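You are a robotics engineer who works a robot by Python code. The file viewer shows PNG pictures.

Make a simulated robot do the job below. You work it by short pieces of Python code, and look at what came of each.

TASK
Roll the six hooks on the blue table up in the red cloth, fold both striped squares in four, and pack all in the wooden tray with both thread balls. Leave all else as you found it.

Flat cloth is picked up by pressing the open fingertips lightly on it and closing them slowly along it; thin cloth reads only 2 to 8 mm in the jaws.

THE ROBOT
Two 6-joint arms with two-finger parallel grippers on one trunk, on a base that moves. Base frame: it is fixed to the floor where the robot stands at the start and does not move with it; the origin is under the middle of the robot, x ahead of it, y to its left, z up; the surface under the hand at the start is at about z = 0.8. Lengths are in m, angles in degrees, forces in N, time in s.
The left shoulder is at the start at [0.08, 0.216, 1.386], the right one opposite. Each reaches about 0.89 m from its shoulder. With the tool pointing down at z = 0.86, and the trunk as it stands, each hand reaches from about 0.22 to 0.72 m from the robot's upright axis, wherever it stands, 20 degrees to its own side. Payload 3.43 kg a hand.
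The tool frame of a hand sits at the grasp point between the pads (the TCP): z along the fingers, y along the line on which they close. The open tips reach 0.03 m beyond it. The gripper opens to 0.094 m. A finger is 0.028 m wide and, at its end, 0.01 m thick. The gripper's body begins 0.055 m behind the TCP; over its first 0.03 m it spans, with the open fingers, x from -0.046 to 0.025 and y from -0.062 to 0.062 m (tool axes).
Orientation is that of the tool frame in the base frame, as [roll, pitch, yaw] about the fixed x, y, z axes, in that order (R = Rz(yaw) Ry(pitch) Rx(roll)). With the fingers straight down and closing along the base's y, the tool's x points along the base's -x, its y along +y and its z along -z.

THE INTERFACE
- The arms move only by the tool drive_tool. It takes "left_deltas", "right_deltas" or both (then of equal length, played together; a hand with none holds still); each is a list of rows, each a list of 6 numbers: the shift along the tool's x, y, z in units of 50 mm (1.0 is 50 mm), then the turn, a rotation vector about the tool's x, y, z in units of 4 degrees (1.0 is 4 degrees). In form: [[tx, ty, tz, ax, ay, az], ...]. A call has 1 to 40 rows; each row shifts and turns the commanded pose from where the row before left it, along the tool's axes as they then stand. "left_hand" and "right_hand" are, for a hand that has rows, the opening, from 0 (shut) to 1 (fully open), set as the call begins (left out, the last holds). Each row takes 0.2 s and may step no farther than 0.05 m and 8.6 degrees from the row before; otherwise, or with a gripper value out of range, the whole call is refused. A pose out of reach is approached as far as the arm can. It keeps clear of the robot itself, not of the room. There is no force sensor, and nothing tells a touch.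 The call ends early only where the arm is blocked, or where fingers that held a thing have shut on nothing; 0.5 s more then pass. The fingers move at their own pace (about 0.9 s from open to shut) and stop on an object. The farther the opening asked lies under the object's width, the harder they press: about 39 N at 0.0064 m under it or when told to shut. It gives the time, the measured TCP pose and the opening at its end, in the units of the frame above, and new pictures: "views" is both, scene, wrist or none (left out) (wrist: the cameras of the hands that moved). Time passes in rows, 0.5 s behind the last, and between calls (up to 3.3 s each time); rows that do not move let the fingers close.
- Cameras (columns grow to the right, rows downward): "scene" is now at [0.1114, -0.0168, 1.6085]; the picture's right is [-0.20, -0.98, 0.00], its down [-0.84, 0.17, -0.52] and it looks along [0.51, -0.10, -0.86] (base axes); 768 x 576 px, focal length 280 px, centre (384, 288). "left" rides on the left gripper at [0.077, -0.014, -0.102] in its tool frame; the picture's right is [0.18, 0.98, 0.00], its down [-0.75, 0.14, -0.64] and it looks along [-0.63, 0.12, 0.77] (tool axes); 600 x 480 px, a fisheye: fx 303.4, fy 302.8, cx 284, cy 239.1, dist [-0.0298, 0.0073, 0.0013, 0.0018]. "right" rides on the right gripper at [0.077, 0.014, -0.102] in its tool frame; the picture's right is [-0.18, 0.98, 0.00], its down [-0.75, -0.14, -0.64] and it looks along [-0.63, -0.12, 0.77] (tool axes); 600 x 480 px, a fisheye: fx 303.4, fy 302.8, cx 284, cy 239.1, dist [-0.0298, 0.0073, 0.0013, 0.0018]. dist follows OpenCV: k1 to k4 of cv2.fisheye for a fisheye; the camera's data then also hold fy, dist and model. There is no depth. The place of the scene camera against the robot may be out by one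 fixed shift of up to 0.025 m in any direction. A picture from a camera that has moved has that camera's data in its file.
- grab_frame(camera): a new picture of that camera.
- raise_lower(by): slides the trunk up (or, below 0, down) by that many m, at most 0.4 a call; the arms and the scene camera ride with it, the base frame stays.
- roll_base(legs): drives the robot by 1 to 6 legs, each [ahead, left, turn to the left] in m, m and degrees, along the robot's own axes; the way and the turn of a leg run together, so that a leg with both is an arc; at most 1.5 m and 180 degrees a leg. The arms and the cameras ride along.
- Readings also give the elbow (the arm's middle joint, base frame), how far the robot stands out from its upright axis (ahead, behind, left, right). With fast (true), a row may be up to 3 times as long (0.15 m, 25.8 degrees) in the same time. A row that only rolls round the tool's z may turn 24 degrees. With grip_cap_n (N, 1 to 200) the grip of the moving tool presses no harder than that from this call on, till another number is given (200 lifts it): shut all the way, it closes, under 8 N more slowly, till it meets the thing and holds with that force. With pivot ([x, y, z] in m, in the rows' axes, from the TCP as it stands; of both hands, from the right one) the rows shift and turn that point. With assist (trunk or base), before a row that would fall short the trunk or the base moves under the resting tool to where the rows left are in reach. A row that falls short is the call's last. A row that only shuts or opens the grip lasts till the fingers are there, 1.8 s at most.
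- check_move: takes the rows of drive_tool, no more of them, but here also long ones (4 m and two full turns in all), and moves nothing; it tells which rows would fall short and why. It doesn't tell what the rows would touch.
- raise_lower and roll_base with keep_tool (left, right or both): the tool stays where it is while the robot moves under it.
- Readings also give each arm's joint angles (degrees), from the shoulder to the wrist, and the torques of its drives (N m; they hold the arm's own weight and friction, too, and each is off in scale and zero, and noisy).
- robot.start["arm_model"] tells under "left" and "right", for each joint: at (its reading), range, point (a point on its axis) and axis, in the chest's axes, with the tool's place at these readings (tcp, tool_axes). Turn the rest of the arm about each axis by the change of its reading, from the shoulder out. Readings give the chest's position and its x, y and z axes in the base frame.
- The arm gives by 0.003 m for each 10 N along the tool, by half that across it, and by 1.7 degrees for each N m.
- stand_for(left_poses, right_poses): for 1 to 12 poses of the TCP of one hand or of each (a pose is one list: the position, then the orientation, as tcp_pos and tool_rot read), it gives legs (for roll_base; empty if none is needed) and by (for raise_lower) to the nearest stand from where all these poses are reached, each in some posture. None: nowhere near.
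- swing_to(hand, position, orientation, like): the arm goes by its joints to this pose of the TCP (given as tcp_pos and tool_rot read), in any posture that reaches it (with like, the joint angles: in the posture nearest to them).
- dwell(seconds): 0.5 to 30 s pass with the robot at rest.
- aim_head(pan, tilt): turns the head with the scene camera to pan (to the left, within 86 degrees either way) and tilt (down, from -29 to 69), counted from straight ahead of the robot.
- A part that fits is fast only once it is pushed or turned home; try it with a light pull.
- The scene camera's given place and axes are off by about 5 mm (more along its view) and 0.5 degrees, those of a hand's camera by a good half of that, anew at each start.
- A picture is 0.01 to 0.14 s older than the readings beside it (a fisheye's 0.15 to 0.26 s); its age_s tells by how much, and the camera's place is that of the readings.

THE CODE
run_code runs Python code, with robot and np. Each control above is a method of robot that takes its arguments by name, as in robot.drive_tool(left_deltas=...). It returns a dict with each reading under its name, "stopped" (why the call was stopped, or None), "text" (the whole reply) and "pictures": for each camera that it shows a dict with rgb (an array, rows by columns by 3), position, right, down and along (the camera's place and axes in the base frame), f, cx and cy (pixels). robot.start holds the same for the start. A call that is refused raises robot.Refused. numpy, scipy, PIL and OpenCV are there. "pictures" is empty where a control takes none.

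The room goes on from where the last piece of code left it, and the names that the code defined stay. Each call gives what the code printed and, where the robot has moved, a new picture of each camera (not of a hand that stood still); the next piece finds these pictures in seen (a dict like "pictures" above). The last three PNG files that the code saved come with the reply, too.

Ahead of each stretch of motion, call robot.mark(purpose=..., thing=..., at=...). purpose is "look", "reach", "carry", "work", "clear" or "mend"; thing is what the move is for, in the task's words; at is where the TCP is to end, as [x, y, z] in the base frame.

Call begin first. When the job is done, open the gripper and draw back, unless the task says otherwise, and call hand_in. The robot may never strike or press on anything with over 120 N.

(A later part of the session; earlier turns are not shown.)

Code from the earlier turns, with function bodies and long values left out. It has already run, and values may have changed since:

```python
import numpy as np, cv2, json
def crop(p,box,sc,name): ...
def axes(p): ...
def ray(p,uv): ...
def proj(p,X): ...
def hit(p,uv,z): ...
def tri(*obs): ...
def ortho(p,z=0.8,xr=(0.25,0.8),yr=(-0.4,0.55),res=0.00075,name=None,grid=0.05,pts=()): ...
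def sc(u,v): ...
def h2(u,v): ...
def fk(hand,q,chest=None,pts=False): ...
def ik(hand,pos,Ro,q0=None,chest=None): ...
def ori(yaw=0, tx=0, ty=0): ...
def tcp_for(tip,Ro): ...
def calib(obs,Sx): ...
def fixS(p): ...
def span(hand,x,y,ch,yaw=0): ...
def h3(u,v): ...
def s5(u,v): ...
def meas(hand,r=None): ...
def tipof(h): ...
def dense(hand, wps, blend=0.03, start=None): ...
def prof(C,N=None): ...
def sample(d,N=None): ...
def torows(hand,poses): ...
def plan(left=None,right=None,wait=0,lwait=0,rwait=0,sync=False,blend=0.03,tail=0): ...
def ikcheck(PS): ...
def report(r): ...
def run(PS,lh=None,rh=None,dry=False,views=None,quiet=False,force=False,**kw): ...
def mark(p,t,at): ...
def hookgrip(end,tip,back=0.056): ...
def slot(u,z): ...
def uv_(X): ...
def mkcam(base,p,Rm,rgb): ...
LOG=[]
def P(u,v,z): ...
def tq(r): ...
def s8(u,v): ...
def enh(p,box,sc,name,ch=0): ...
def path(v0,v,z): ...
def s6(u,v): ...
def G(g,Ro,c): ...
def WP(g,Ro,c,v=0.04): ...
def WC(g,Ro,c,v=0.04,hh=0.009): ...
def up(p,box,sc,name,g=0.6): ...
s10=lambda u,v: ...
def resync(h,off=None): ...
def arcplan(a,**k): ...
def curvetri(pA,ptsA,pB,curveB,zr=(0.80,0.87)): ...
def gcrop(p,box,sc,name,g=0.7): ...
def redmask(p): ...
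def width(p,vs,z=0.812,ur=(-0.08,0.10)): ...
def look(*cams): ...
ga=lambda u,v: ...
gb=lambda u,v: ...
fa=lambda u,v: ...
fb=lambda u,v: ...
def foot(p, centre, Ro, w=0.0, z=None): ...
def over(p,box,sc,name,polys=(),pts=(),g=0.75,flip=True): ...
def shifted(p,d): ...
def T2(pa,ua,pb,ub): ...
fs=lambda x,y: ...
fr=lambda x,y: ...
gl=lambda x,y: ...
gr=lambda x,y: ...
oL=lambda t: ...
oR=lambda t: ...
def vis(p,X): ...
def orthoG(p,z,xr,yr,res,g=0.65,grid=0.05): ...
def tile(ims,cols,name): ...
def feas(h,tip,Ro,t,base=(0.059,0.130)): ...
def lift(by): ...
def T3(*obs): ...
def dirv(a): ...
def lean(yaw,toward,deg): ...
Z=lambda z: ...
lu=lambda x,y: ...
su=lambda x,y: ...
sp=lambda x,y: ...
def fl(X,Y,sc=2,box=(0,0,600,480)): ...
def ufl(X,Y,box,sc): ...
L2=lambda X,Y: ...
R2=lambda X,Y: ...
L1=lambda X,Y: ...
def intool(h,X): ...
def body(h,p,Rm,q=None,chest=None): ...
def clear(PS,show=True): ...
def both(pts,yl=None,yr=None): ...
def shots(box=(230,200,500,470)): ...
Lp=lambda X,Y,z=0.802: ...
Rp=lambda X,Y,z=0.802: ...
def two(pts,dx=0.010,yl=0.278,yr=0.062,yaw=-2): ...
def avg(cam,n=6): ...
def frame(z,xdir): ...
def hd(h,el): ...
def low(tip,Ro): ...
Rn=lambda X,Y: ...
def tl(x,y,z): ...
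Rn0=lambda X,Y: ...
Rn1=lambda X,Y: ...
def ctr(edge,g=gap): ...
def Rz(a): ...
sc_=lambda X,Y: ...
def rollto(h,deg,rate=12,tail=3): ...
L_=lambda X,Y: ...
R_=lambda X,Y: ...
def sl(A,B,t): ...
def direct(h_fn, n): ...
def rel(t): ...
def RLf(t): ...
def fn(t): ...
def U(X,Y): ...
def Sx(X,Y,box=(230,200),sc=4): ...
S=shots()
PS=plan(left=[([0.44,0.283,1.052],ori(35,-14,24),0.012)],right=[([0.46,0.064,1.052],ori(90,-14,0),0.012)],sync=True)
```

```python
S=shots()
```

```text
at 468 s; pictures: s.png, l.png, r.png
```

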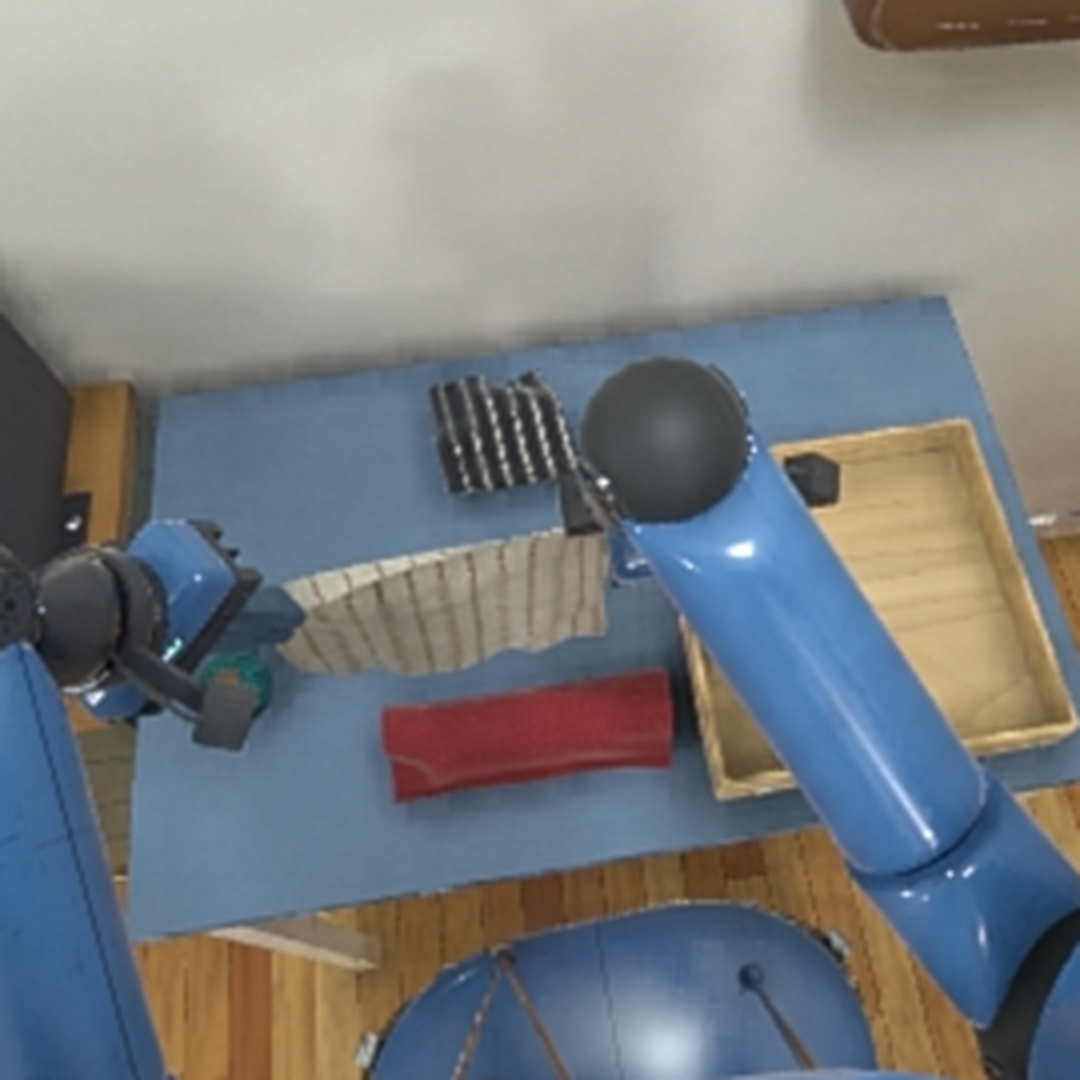

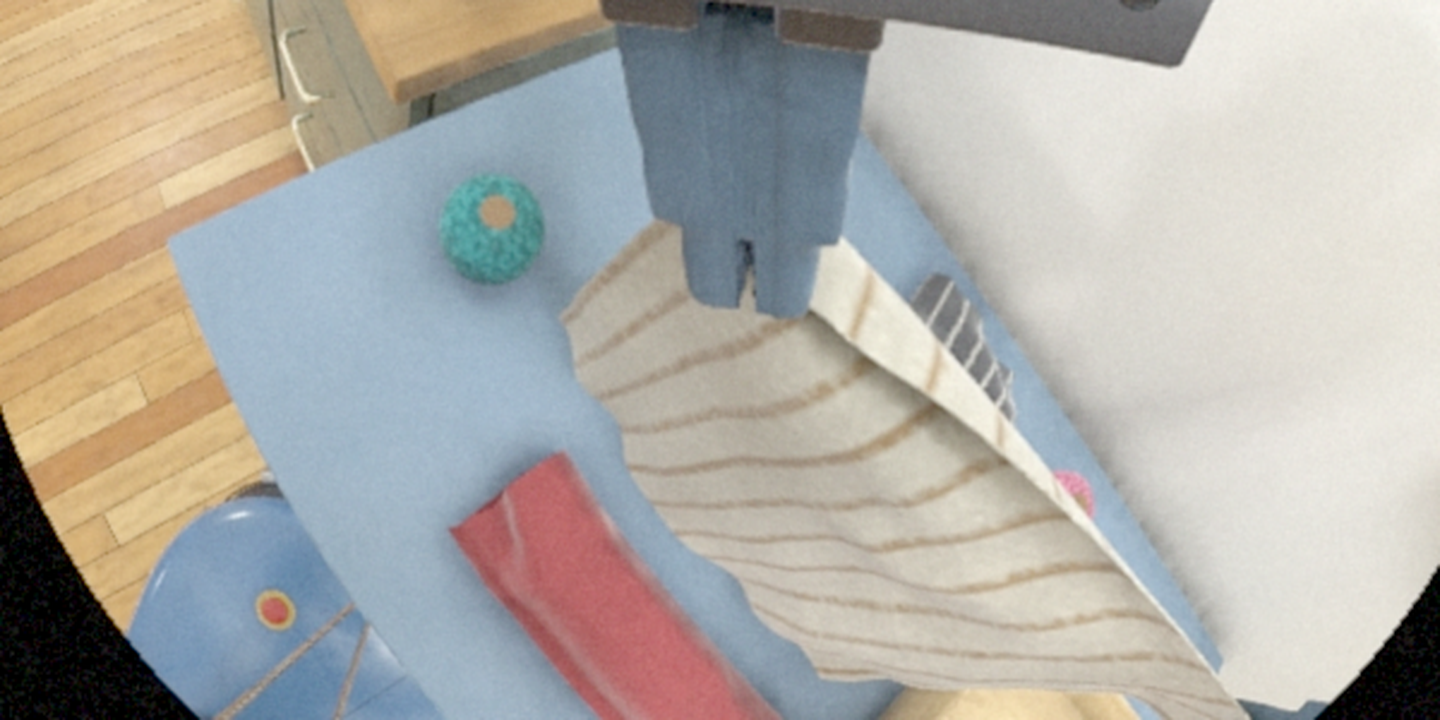

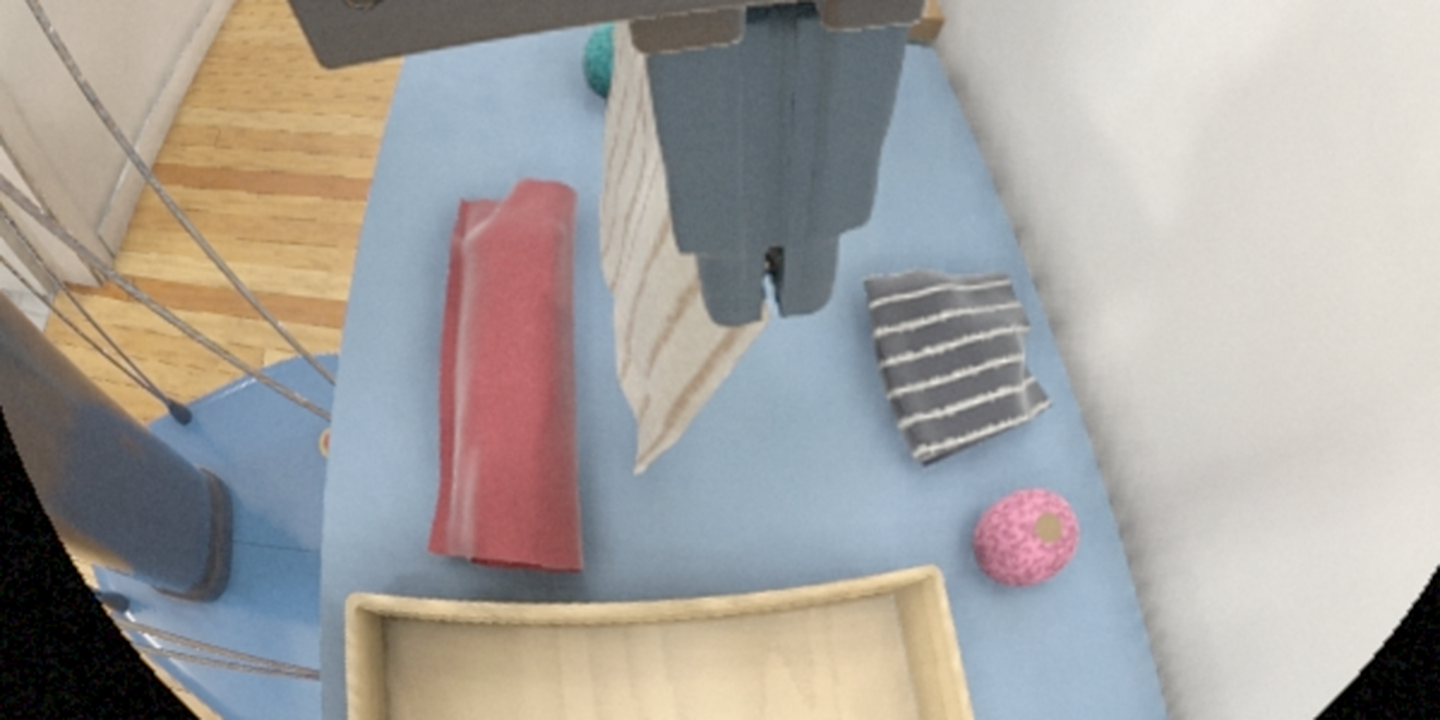

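```python
from PIL import Image
ims=[]
for L in LOG[-4:]:
    a=L['right']['rgb'][130:220,240:330][::-1,::-1]
    ims.append(np.array(Image.fromarray(a).resize((450,450),Image.BICUBIC)))
Image.fromarray(np.hstack(ims)).save('z.png')
print('G',T3((S['left'],U(820,678)),(S['right'],U(638,474))))
for z in (0.82,0.83):
    print(z,[hit(S['left'],U(*q),z) for q in [(562,318),(580,380),(620,425),(635,480),(690,545),(740,580),(770,630),(820,678)]])
```

```text
G (array([0.458, 0.082, 0.826]), array([0.5, 0.5]))
0.82 [array([0.481, 0.322, 0.82 ]), array([0.469, 0.291, 0.82 ]), array([0.471, 0.26 , 0.82 ]), array([0.459, 0.233, 0.82 ]), array([0.459, 0.189, 0.82 ]), array([0.467, 0.156, 0.82 ]), array([0.46 , 0.122, 0.82 ]), array([0.461, 0.079, 0.82 ])]
0.83 [array([0.477, 0.321, 0.83 ]), array([0.465, 0.291, 0.83 ]), array([0.468, 0.261, 0.83 ]), array([0.456, 0.235, 0.83 ]), array([0.456, 0.191, 0.83 ]), array([0.464, 0.159, 0.83 ]), array([0.457, 0.127, 0.83 ]), array([0.458, 0.084, 0.83 ])]
at 468 s; pictures: z.png
```

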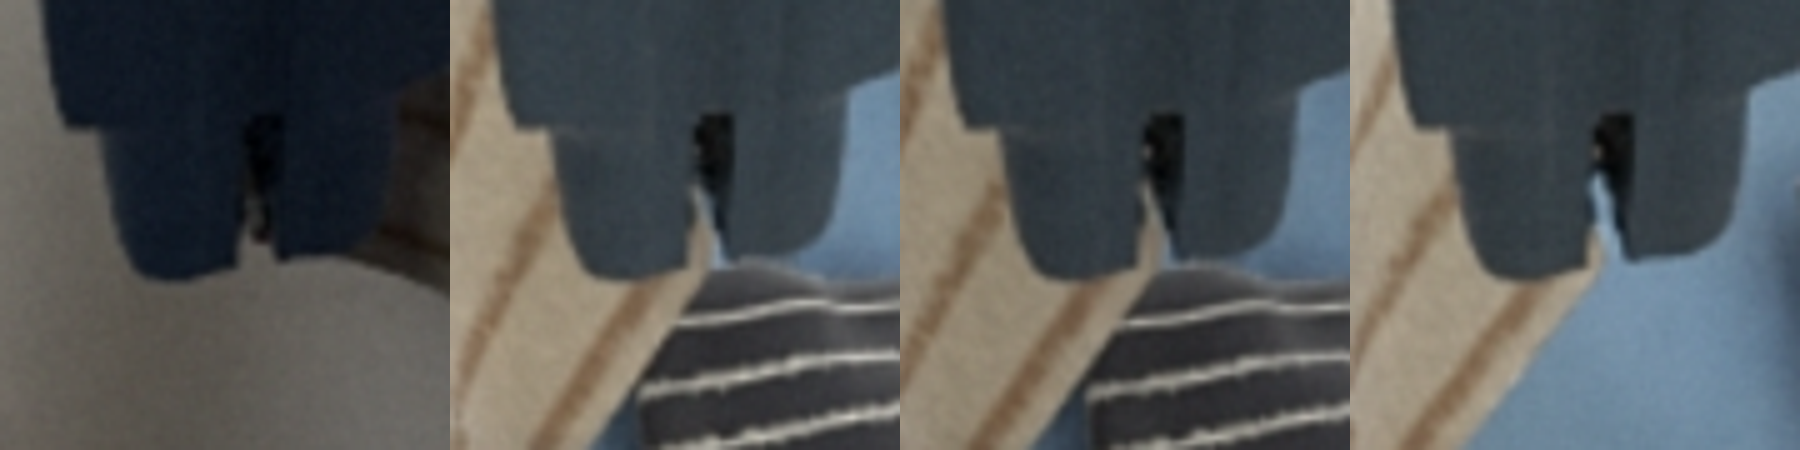

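```python
PS=plan(left=[([0.447,0.275,1.026],ori(35,-14,24),0.010),([0.492,0.279,0.984],ori(33,-14,24),0.016),([0.565,0.285,0.897],ori(28,-14,22),0.018)],
        right=[([0.469,0.056,1.026],ori(90,-14,0),0.010),([0.514,0.060,0.984],ori(90,-15,0),0.016),([0.587,0.066,0.897],ori(90,-18,0),0.018)],sync=True)
print(clear(PS,False))
run(PS,dry=True)
mark('work','beige striped square',[0.587,0.066,0.897])
r=run(PS)
S=shots()
```

```text
(0, np.float64(0.147), 'cam', 'body', np.float64(0.22))
15 rows every row is in reach
15 rows
left tip [0.566 0.286 0.897] err mm [0.5 0.9 0.3] deg 0.3 w 0.0017 q [4.1, 2.6, 0.0, 87.4, 23.1, -77.7, 21.6]
right tip [0.586 0.067 0.897] err mm [-1.4  0.9  0.2] deg 0.2 w 0.0017 q [-22.2, 7.7, 0.0, 83.3, -7.0, -74.5, -67.1]
t 471.1 stopped None chest [0.0595, 0.1302, 1.5062]
at 471 s; pictures: scene, right, left, s.png, l.png, r.png
```

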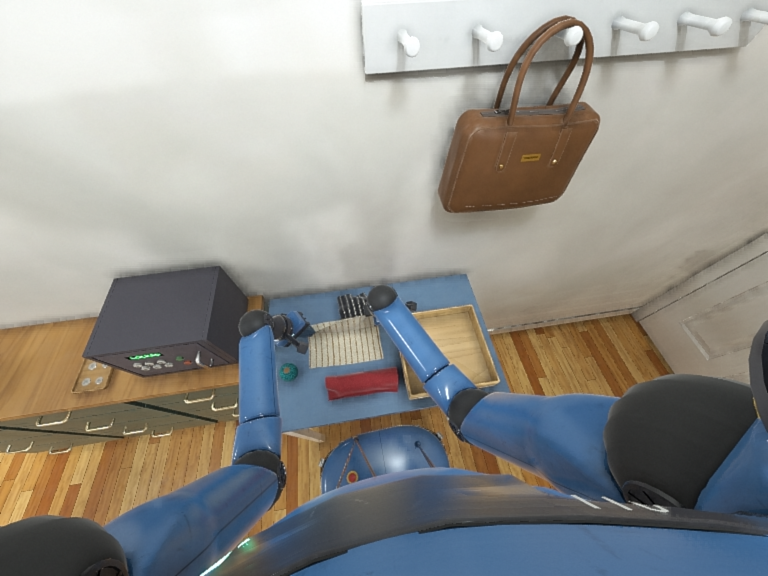

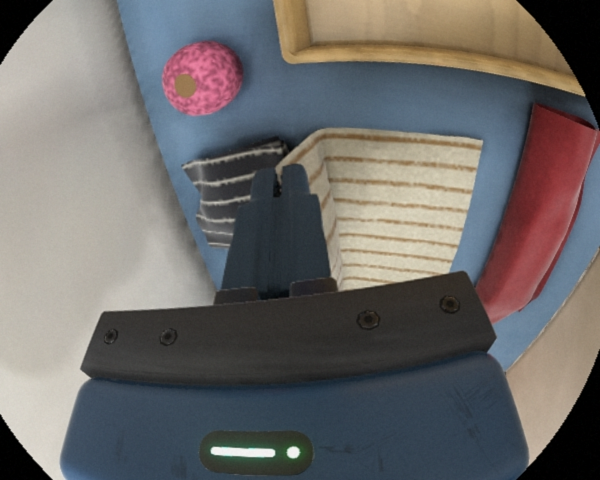

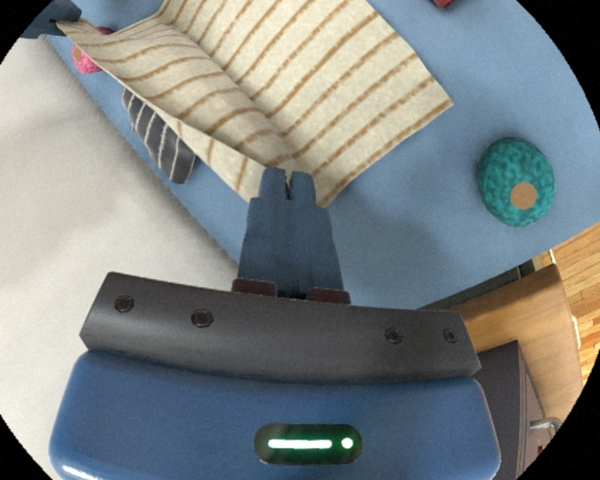

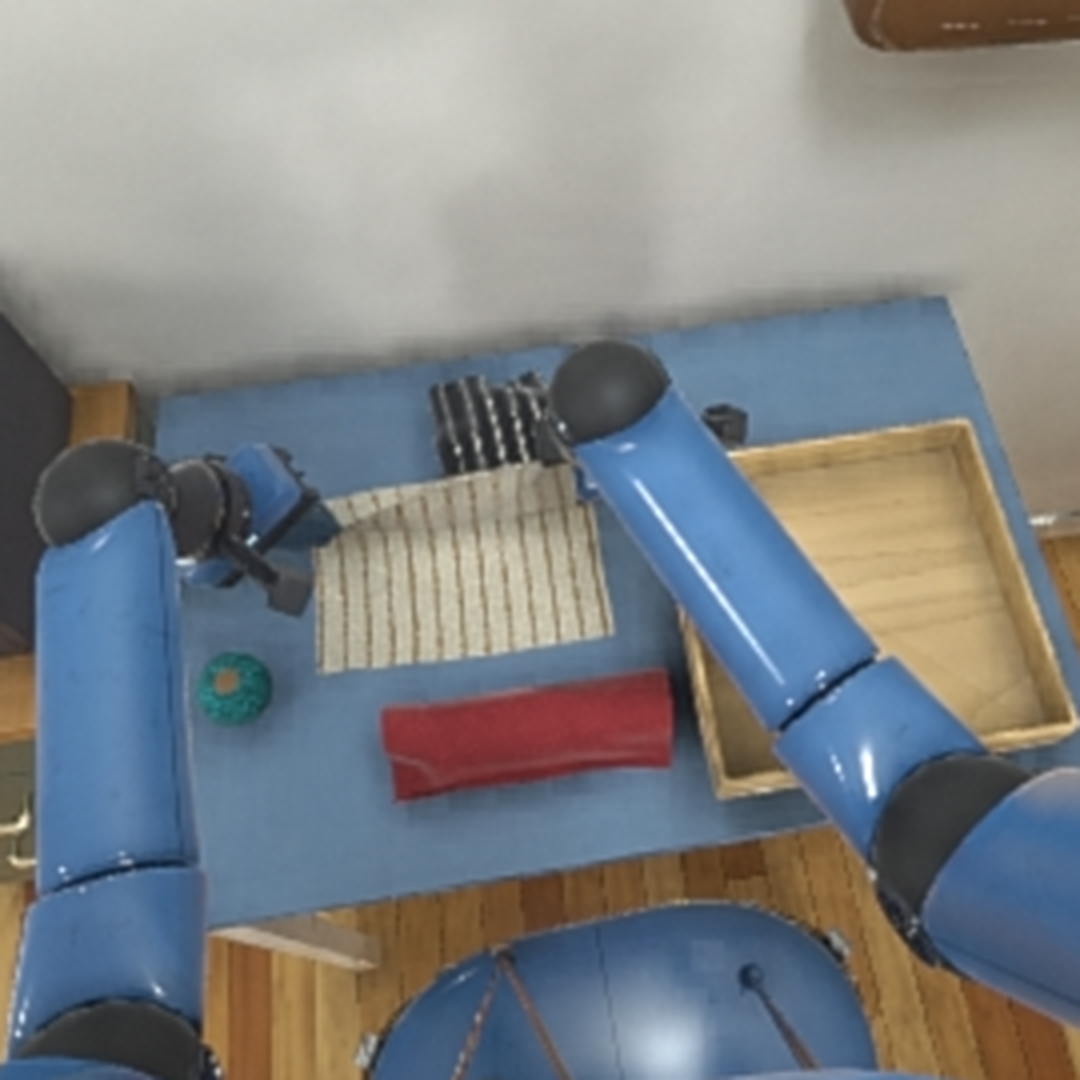

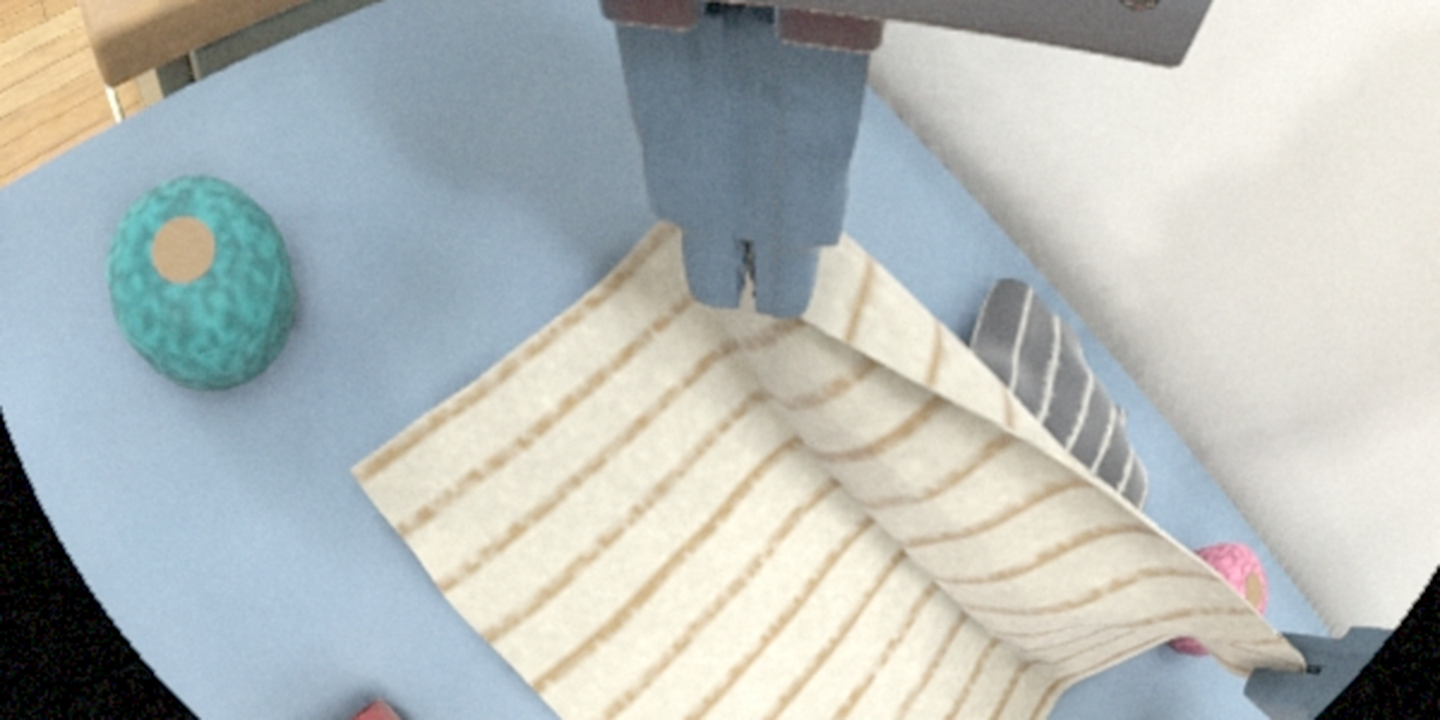

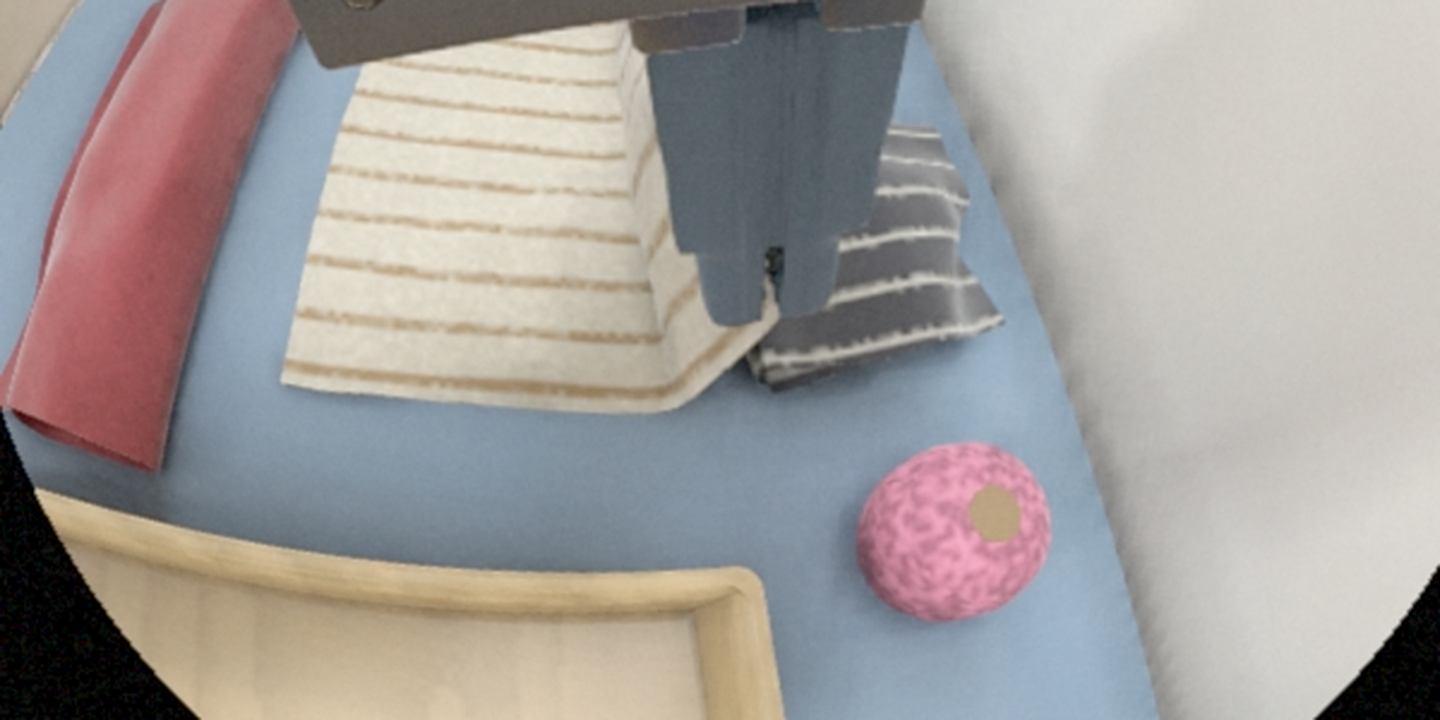

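```python
print('E',Lp(352,470),'left edge',Lp(560,325),Lp(655,228),'hem',Lp(445,598),Lp(540,697))
print('G',Rp(281,381),'right edge',Rp(500,407),Rp(665,410),'hem',Rp(315,215),Rp(355,85))
print('bend',[Lp(*q) for q in [(760,398),(835,482),(903,552),(1000,640),(1058,682)]],[Rp(*q) for q in [(620,120),(640,240),(662,338)]])
# where the held corners sit in the jaws
print('Rcorner',T3((S['left'],U(1305,668)),(S['right'],U(772,285))))
up(S['left'],(230,140,350,260),8,'z.png')
```

```text
E [0.48  0.319 0.802] left edge [0.563 0.315 0.802] [0.616 0.32  0.802] hem [0.475 0.275 0.802] [0.473 0.237 0.802]
G [0.461 0.074 0.802] right edge [0.533 0.071 0.802] [0.586 0.07  0.802] hem [0.463 0.139 0.802] [0.467 0.204 0.802]
bend [array([0.598, 0.251, 0.802]), array([0.594, 0.211, 0.802]), array([0.592, 0.173, 0.802]), array([0.59 , 0.113, 0.802]), array([0.591, 0.073, 0.802])] [array([0.581, 0.196, 0.802]), array([0.584, 0.136, 0.802]), array([0.588, 0.096, 0.802])]
Rcorner (array([0.588, 0.058, 0.905]), array([3.6, 3.6]))
at 471 s; pictures: z.png
```

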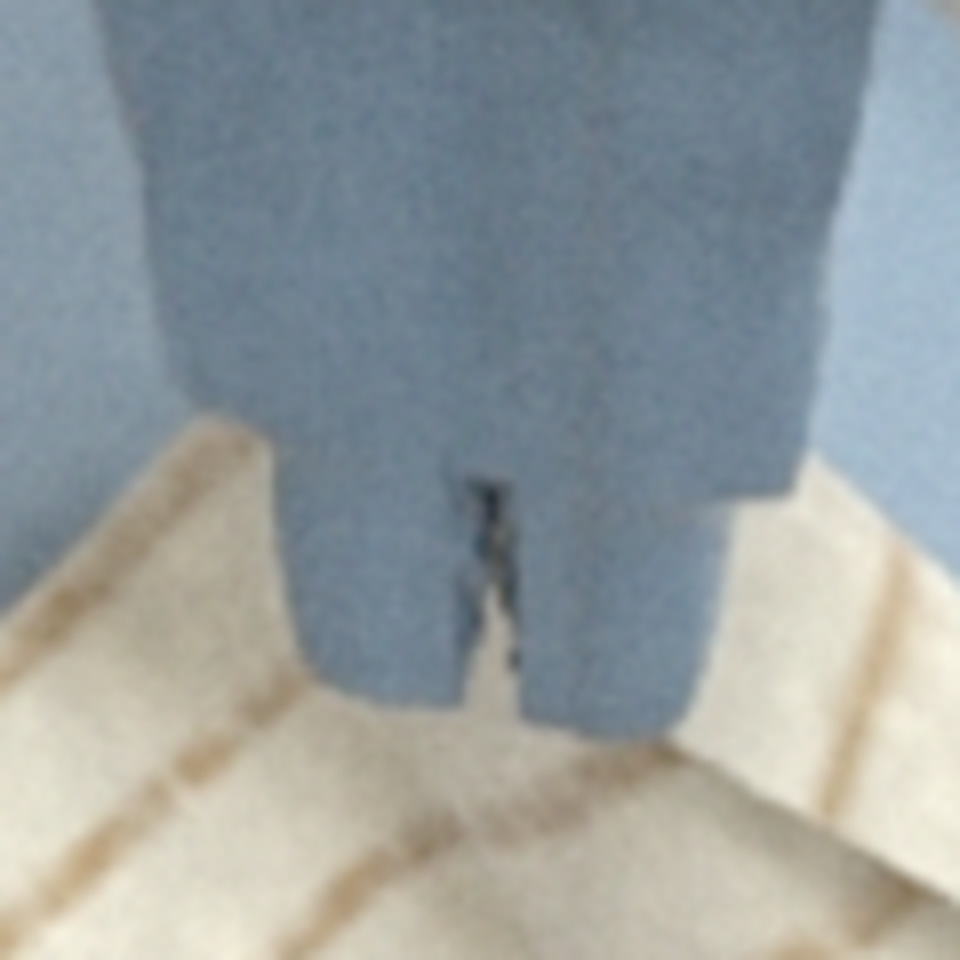

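```python
PS=plan(left=[([0.54,0.290,0.868],ori(18,-12,21),0.014),([0.503,0.294,0.830],ori(2,-9,20),0.012),([0.492,0.295,0.818],ori(-2,-8,20),0.008)],
        right=[([0.547,0.069,0.868],ori(88,-26,0),0.014),([0.498,0.073,0.828],ori(87,-35,0),0.012),([0.485,0.074,0.817],ori(87,-35,0),0.008)],sync=True)
print(clear(PS,False)); print(low(np.array([0.486,0.295,0.8125]),ori(-2,-8,20)),low(np.array([0.478,0.074,0.8125]),ori(87,-35,0)))
run(PS,dry=True)
mark('work','beige striped square',[0.485,0.074,0.817])
r=run(PS)
S=shots()
```

```text
(8, np.float64(0.143), 'body', 'body', np.float64(0.221))
[array([0.453, 0.382, 0.867]), array([0.526, 0.382, 0.878]), array([0.446, 0.266, 0.909])] [array([0.377, 0.052, 0.846]), array([0.381, 0.125, 0.848]), array([0.34 , 0.052, 0.899])]
13 rows every row is in reach
13 rows
left tip [0.493 0.296 0.819] err mm [0.9 0.6 0.8] deg 0.4 w 0.0017 q [5.2, -2.6, 0.0, 80.1, 21.4, -72.1, -12.9]
right tip [0.484 0.074 0.818] err mm [-1.   0.2  0.6] deg 0.5 w 0.0017 q [-37.1, -10.2, 0.0, 82.3, -28.3, -46.2, -35.3]
t 474.1 stopped None chest [0.0592, 0.13, 1.5062]
at 474 s; pictures: scene, right, left, s.png, l.png, r.png
```

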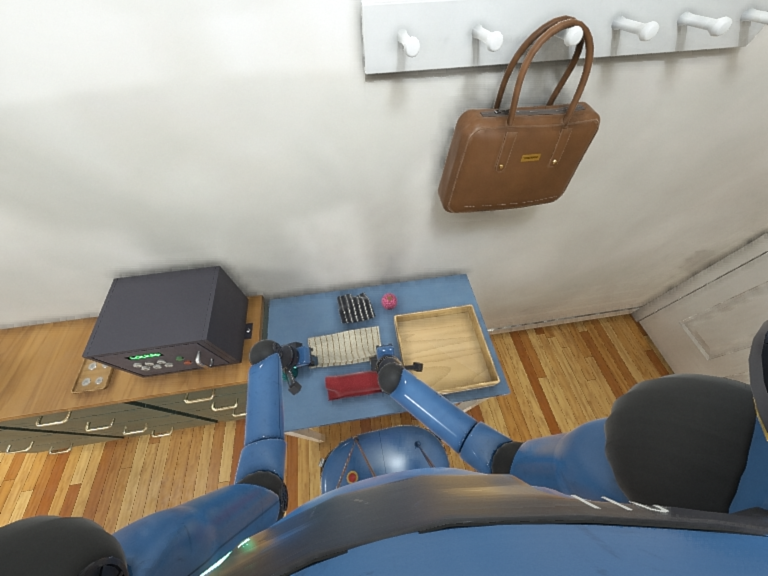

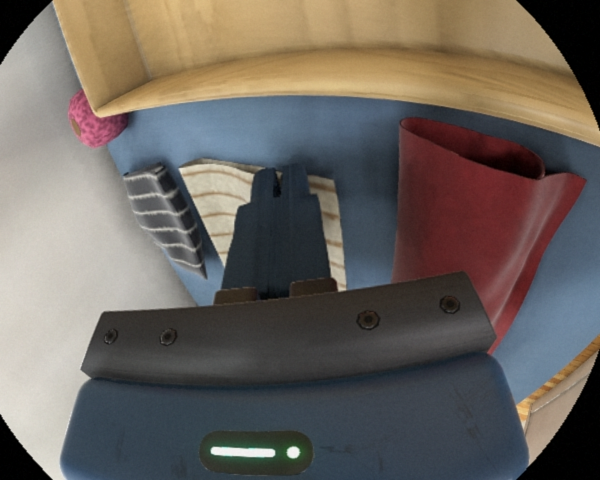

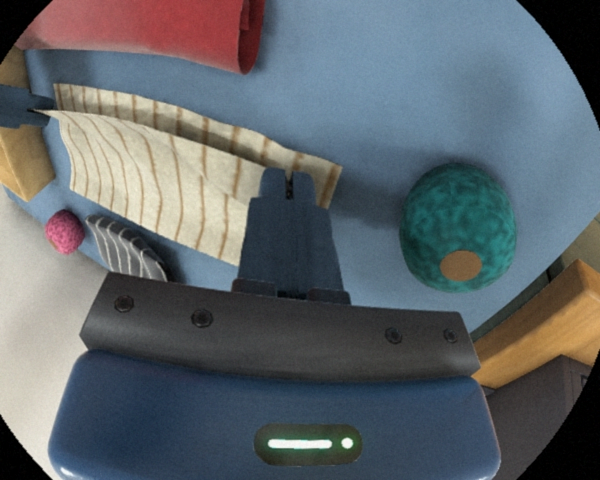

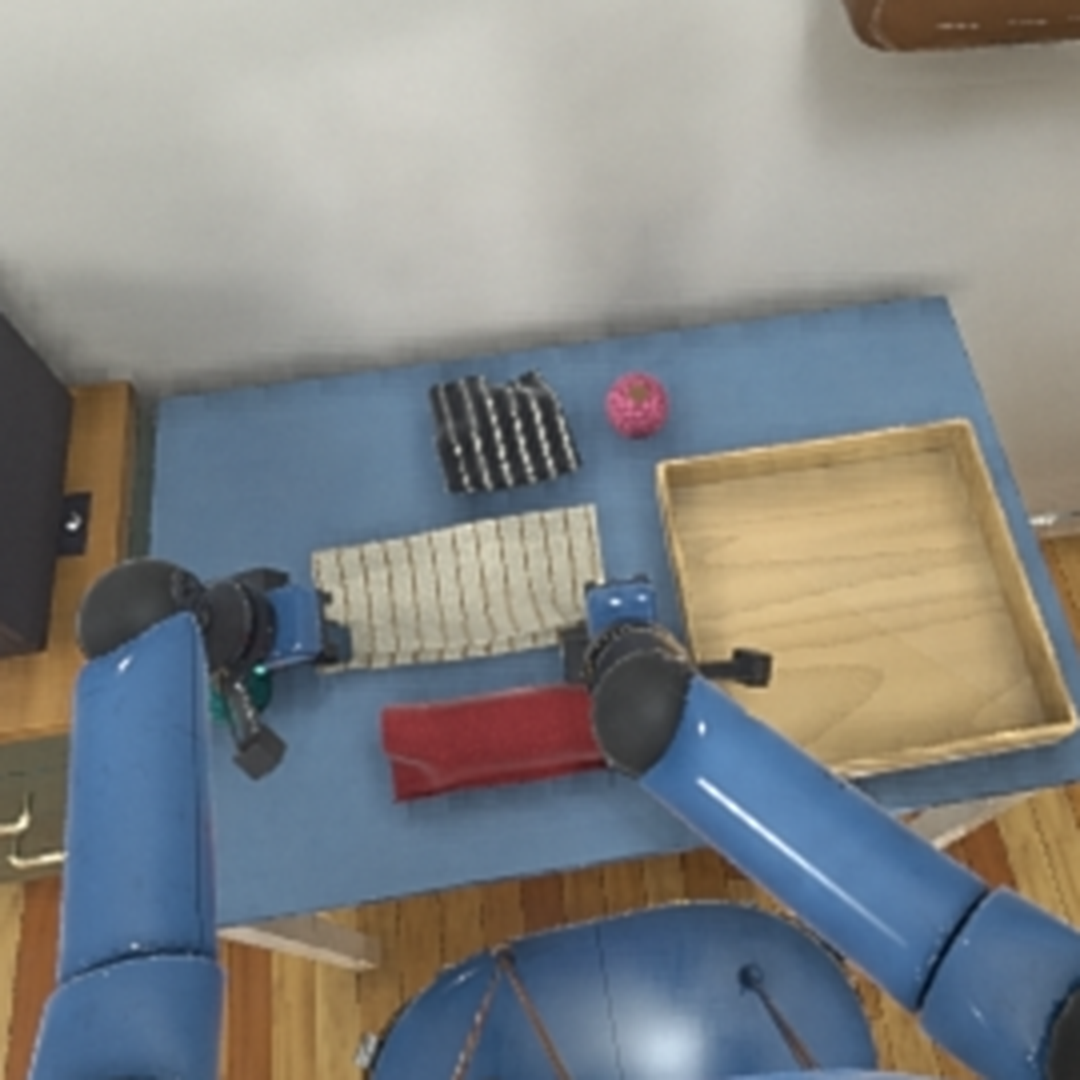

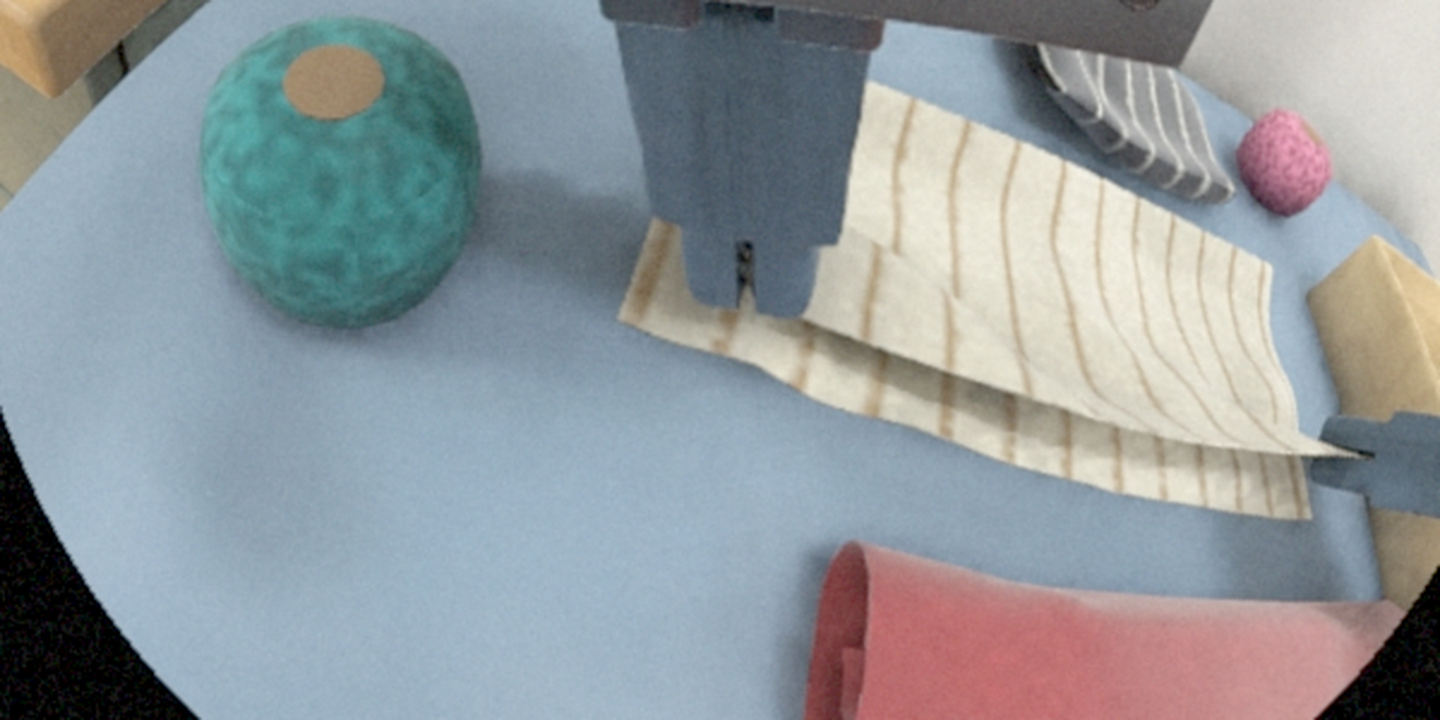

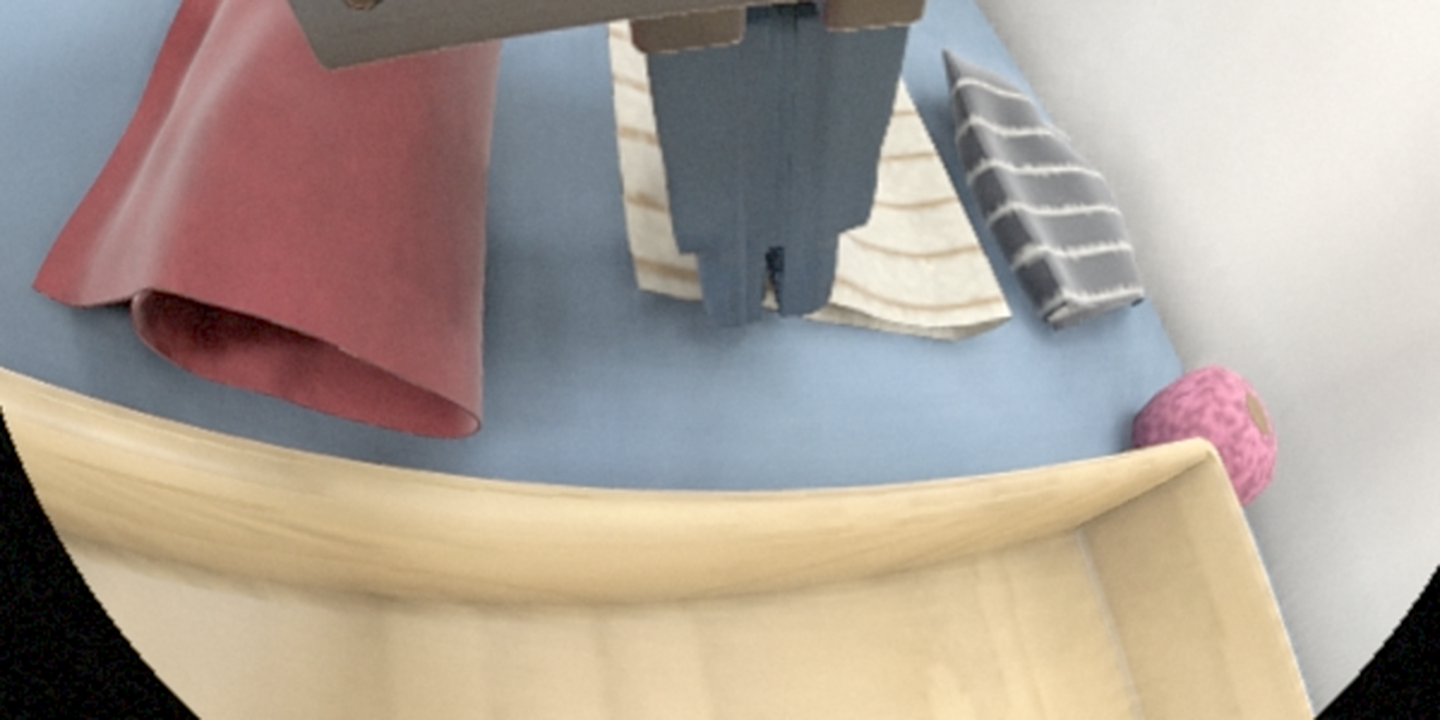

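```python
print('lower',[Lp(*q) for q in [(620,320),(800,390),(1000,458),(1160,498),(1310,518)]],Rp(638,288))
for z in (0.808,0.815,0.822):print(z,[Lp(*q,z) for q in [(805,320),(950,370),(1100,420),(1250,452)]])
print('crease',[Lp(*q,0.808) for q in [(870,82),(1060,160),(1272,265)]],Rp(1012,318,0.808))
print('scene',[hit(S['scene'],Sx(*q),0.808) for q in [(313,551),(440,530),(595,505),(322,672)]])
```

```text
lower [array([0.479, 0.319, 0.802]), array([0.475, 0.277, 0.802]), array([0.47 , 0.223, 0.802]), array([0.465, 0.164, 0.802]), array([0.462, 0.077, 0.802])] [0.464 0.074 0.802]
0.808 [array([0.49 , 0.28 , 0.808]), array([0.488, 0.242, 0.808]), array([0.483, 0.192, 0.808]), array([0.482, 0.12 , 0.808])]
0.815 [array([0.485, 0.283, 0.815]), array([0.483, 0.246, 0.815]), array([0.479, 0.2  , 0.815]), array([0.477, 0.131, 0.815])]
0.822 [array([0.48 , 0.285, 0.822]), array([0.478, 0.251, 0.822]), array([0.474, 0.207, 0.822]), array([0.473, 0.143, 0.822])]
crease [array([0.587, 0.265, 0.808]), array([0.588, 0.187, 0.808]), array([0.583, 0.055, 0.808])] [0.594 0.075 0.808]
scene [array([0.572, 0.3  , 0.808]), array([0.569, 0.19 , 0.808]), array([0.565, 0.052, 0.808]), array([0.465, 0.3  , 0.808])]
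at 474 s; pictures: none, as the robot has not moved
```

```python
RLf_=ori(-3,-8,20);RRf_=ori(87,-35,0)
tl=np.array([0.484,0.296,0.812]);tr=np.array([0.477,0.075,0.8125])
mark('work','beige striped square',tr)
r=run(plan(left=[(tl,RLf_,0.006)],right=[(tr,RRf_,0.006)],sync=True),quiet=True)
mark('clear','beige striped square',[0.44,0.085,0.90])
PS=plan(left=[(tl+[0,0.012,0.005],RLf_,0.006),(tl+[-0.005,0.022,0.04],RLf_,0.015),([0.47,0.335,0.91],ori(-3,-8,12),0.025)],
        right=[(tr+[-0.018,0,0.012],RRf_,0.008),(tr+[-0.03,0,0.04],ori(87,-32,0),0.015),([0.45,0.085,0.91],ori(70,-20,0),0.025)],wait=2,sync=True)
run(PS,dry=True)
r=run(PS,lh=0.018,rh=0.018)
S=shots()
```

```text
11 rows every row is in reach
11 rows
left tip [0.471 0.336 0.911] err mm [0.5 1.  0.9] deg 0.3 w 0.0176 q [7.4, -8.8, 0.0, 104.8, 12.8, -89.4, -9.5]
right tip [0.448 0.085 0.911] err mm [-1.6  0.1  0.5] deg 0.5 w 0.0179 q [-36.7, -11.4, 0.0, 105.8, -12.0, -78.1, -32.8]
t 478.2 stopped None chest [0.0595, 0.1301, 1.5061]
at 478 s; pictures: scene, right, left, s.png, l.png, r.png
```

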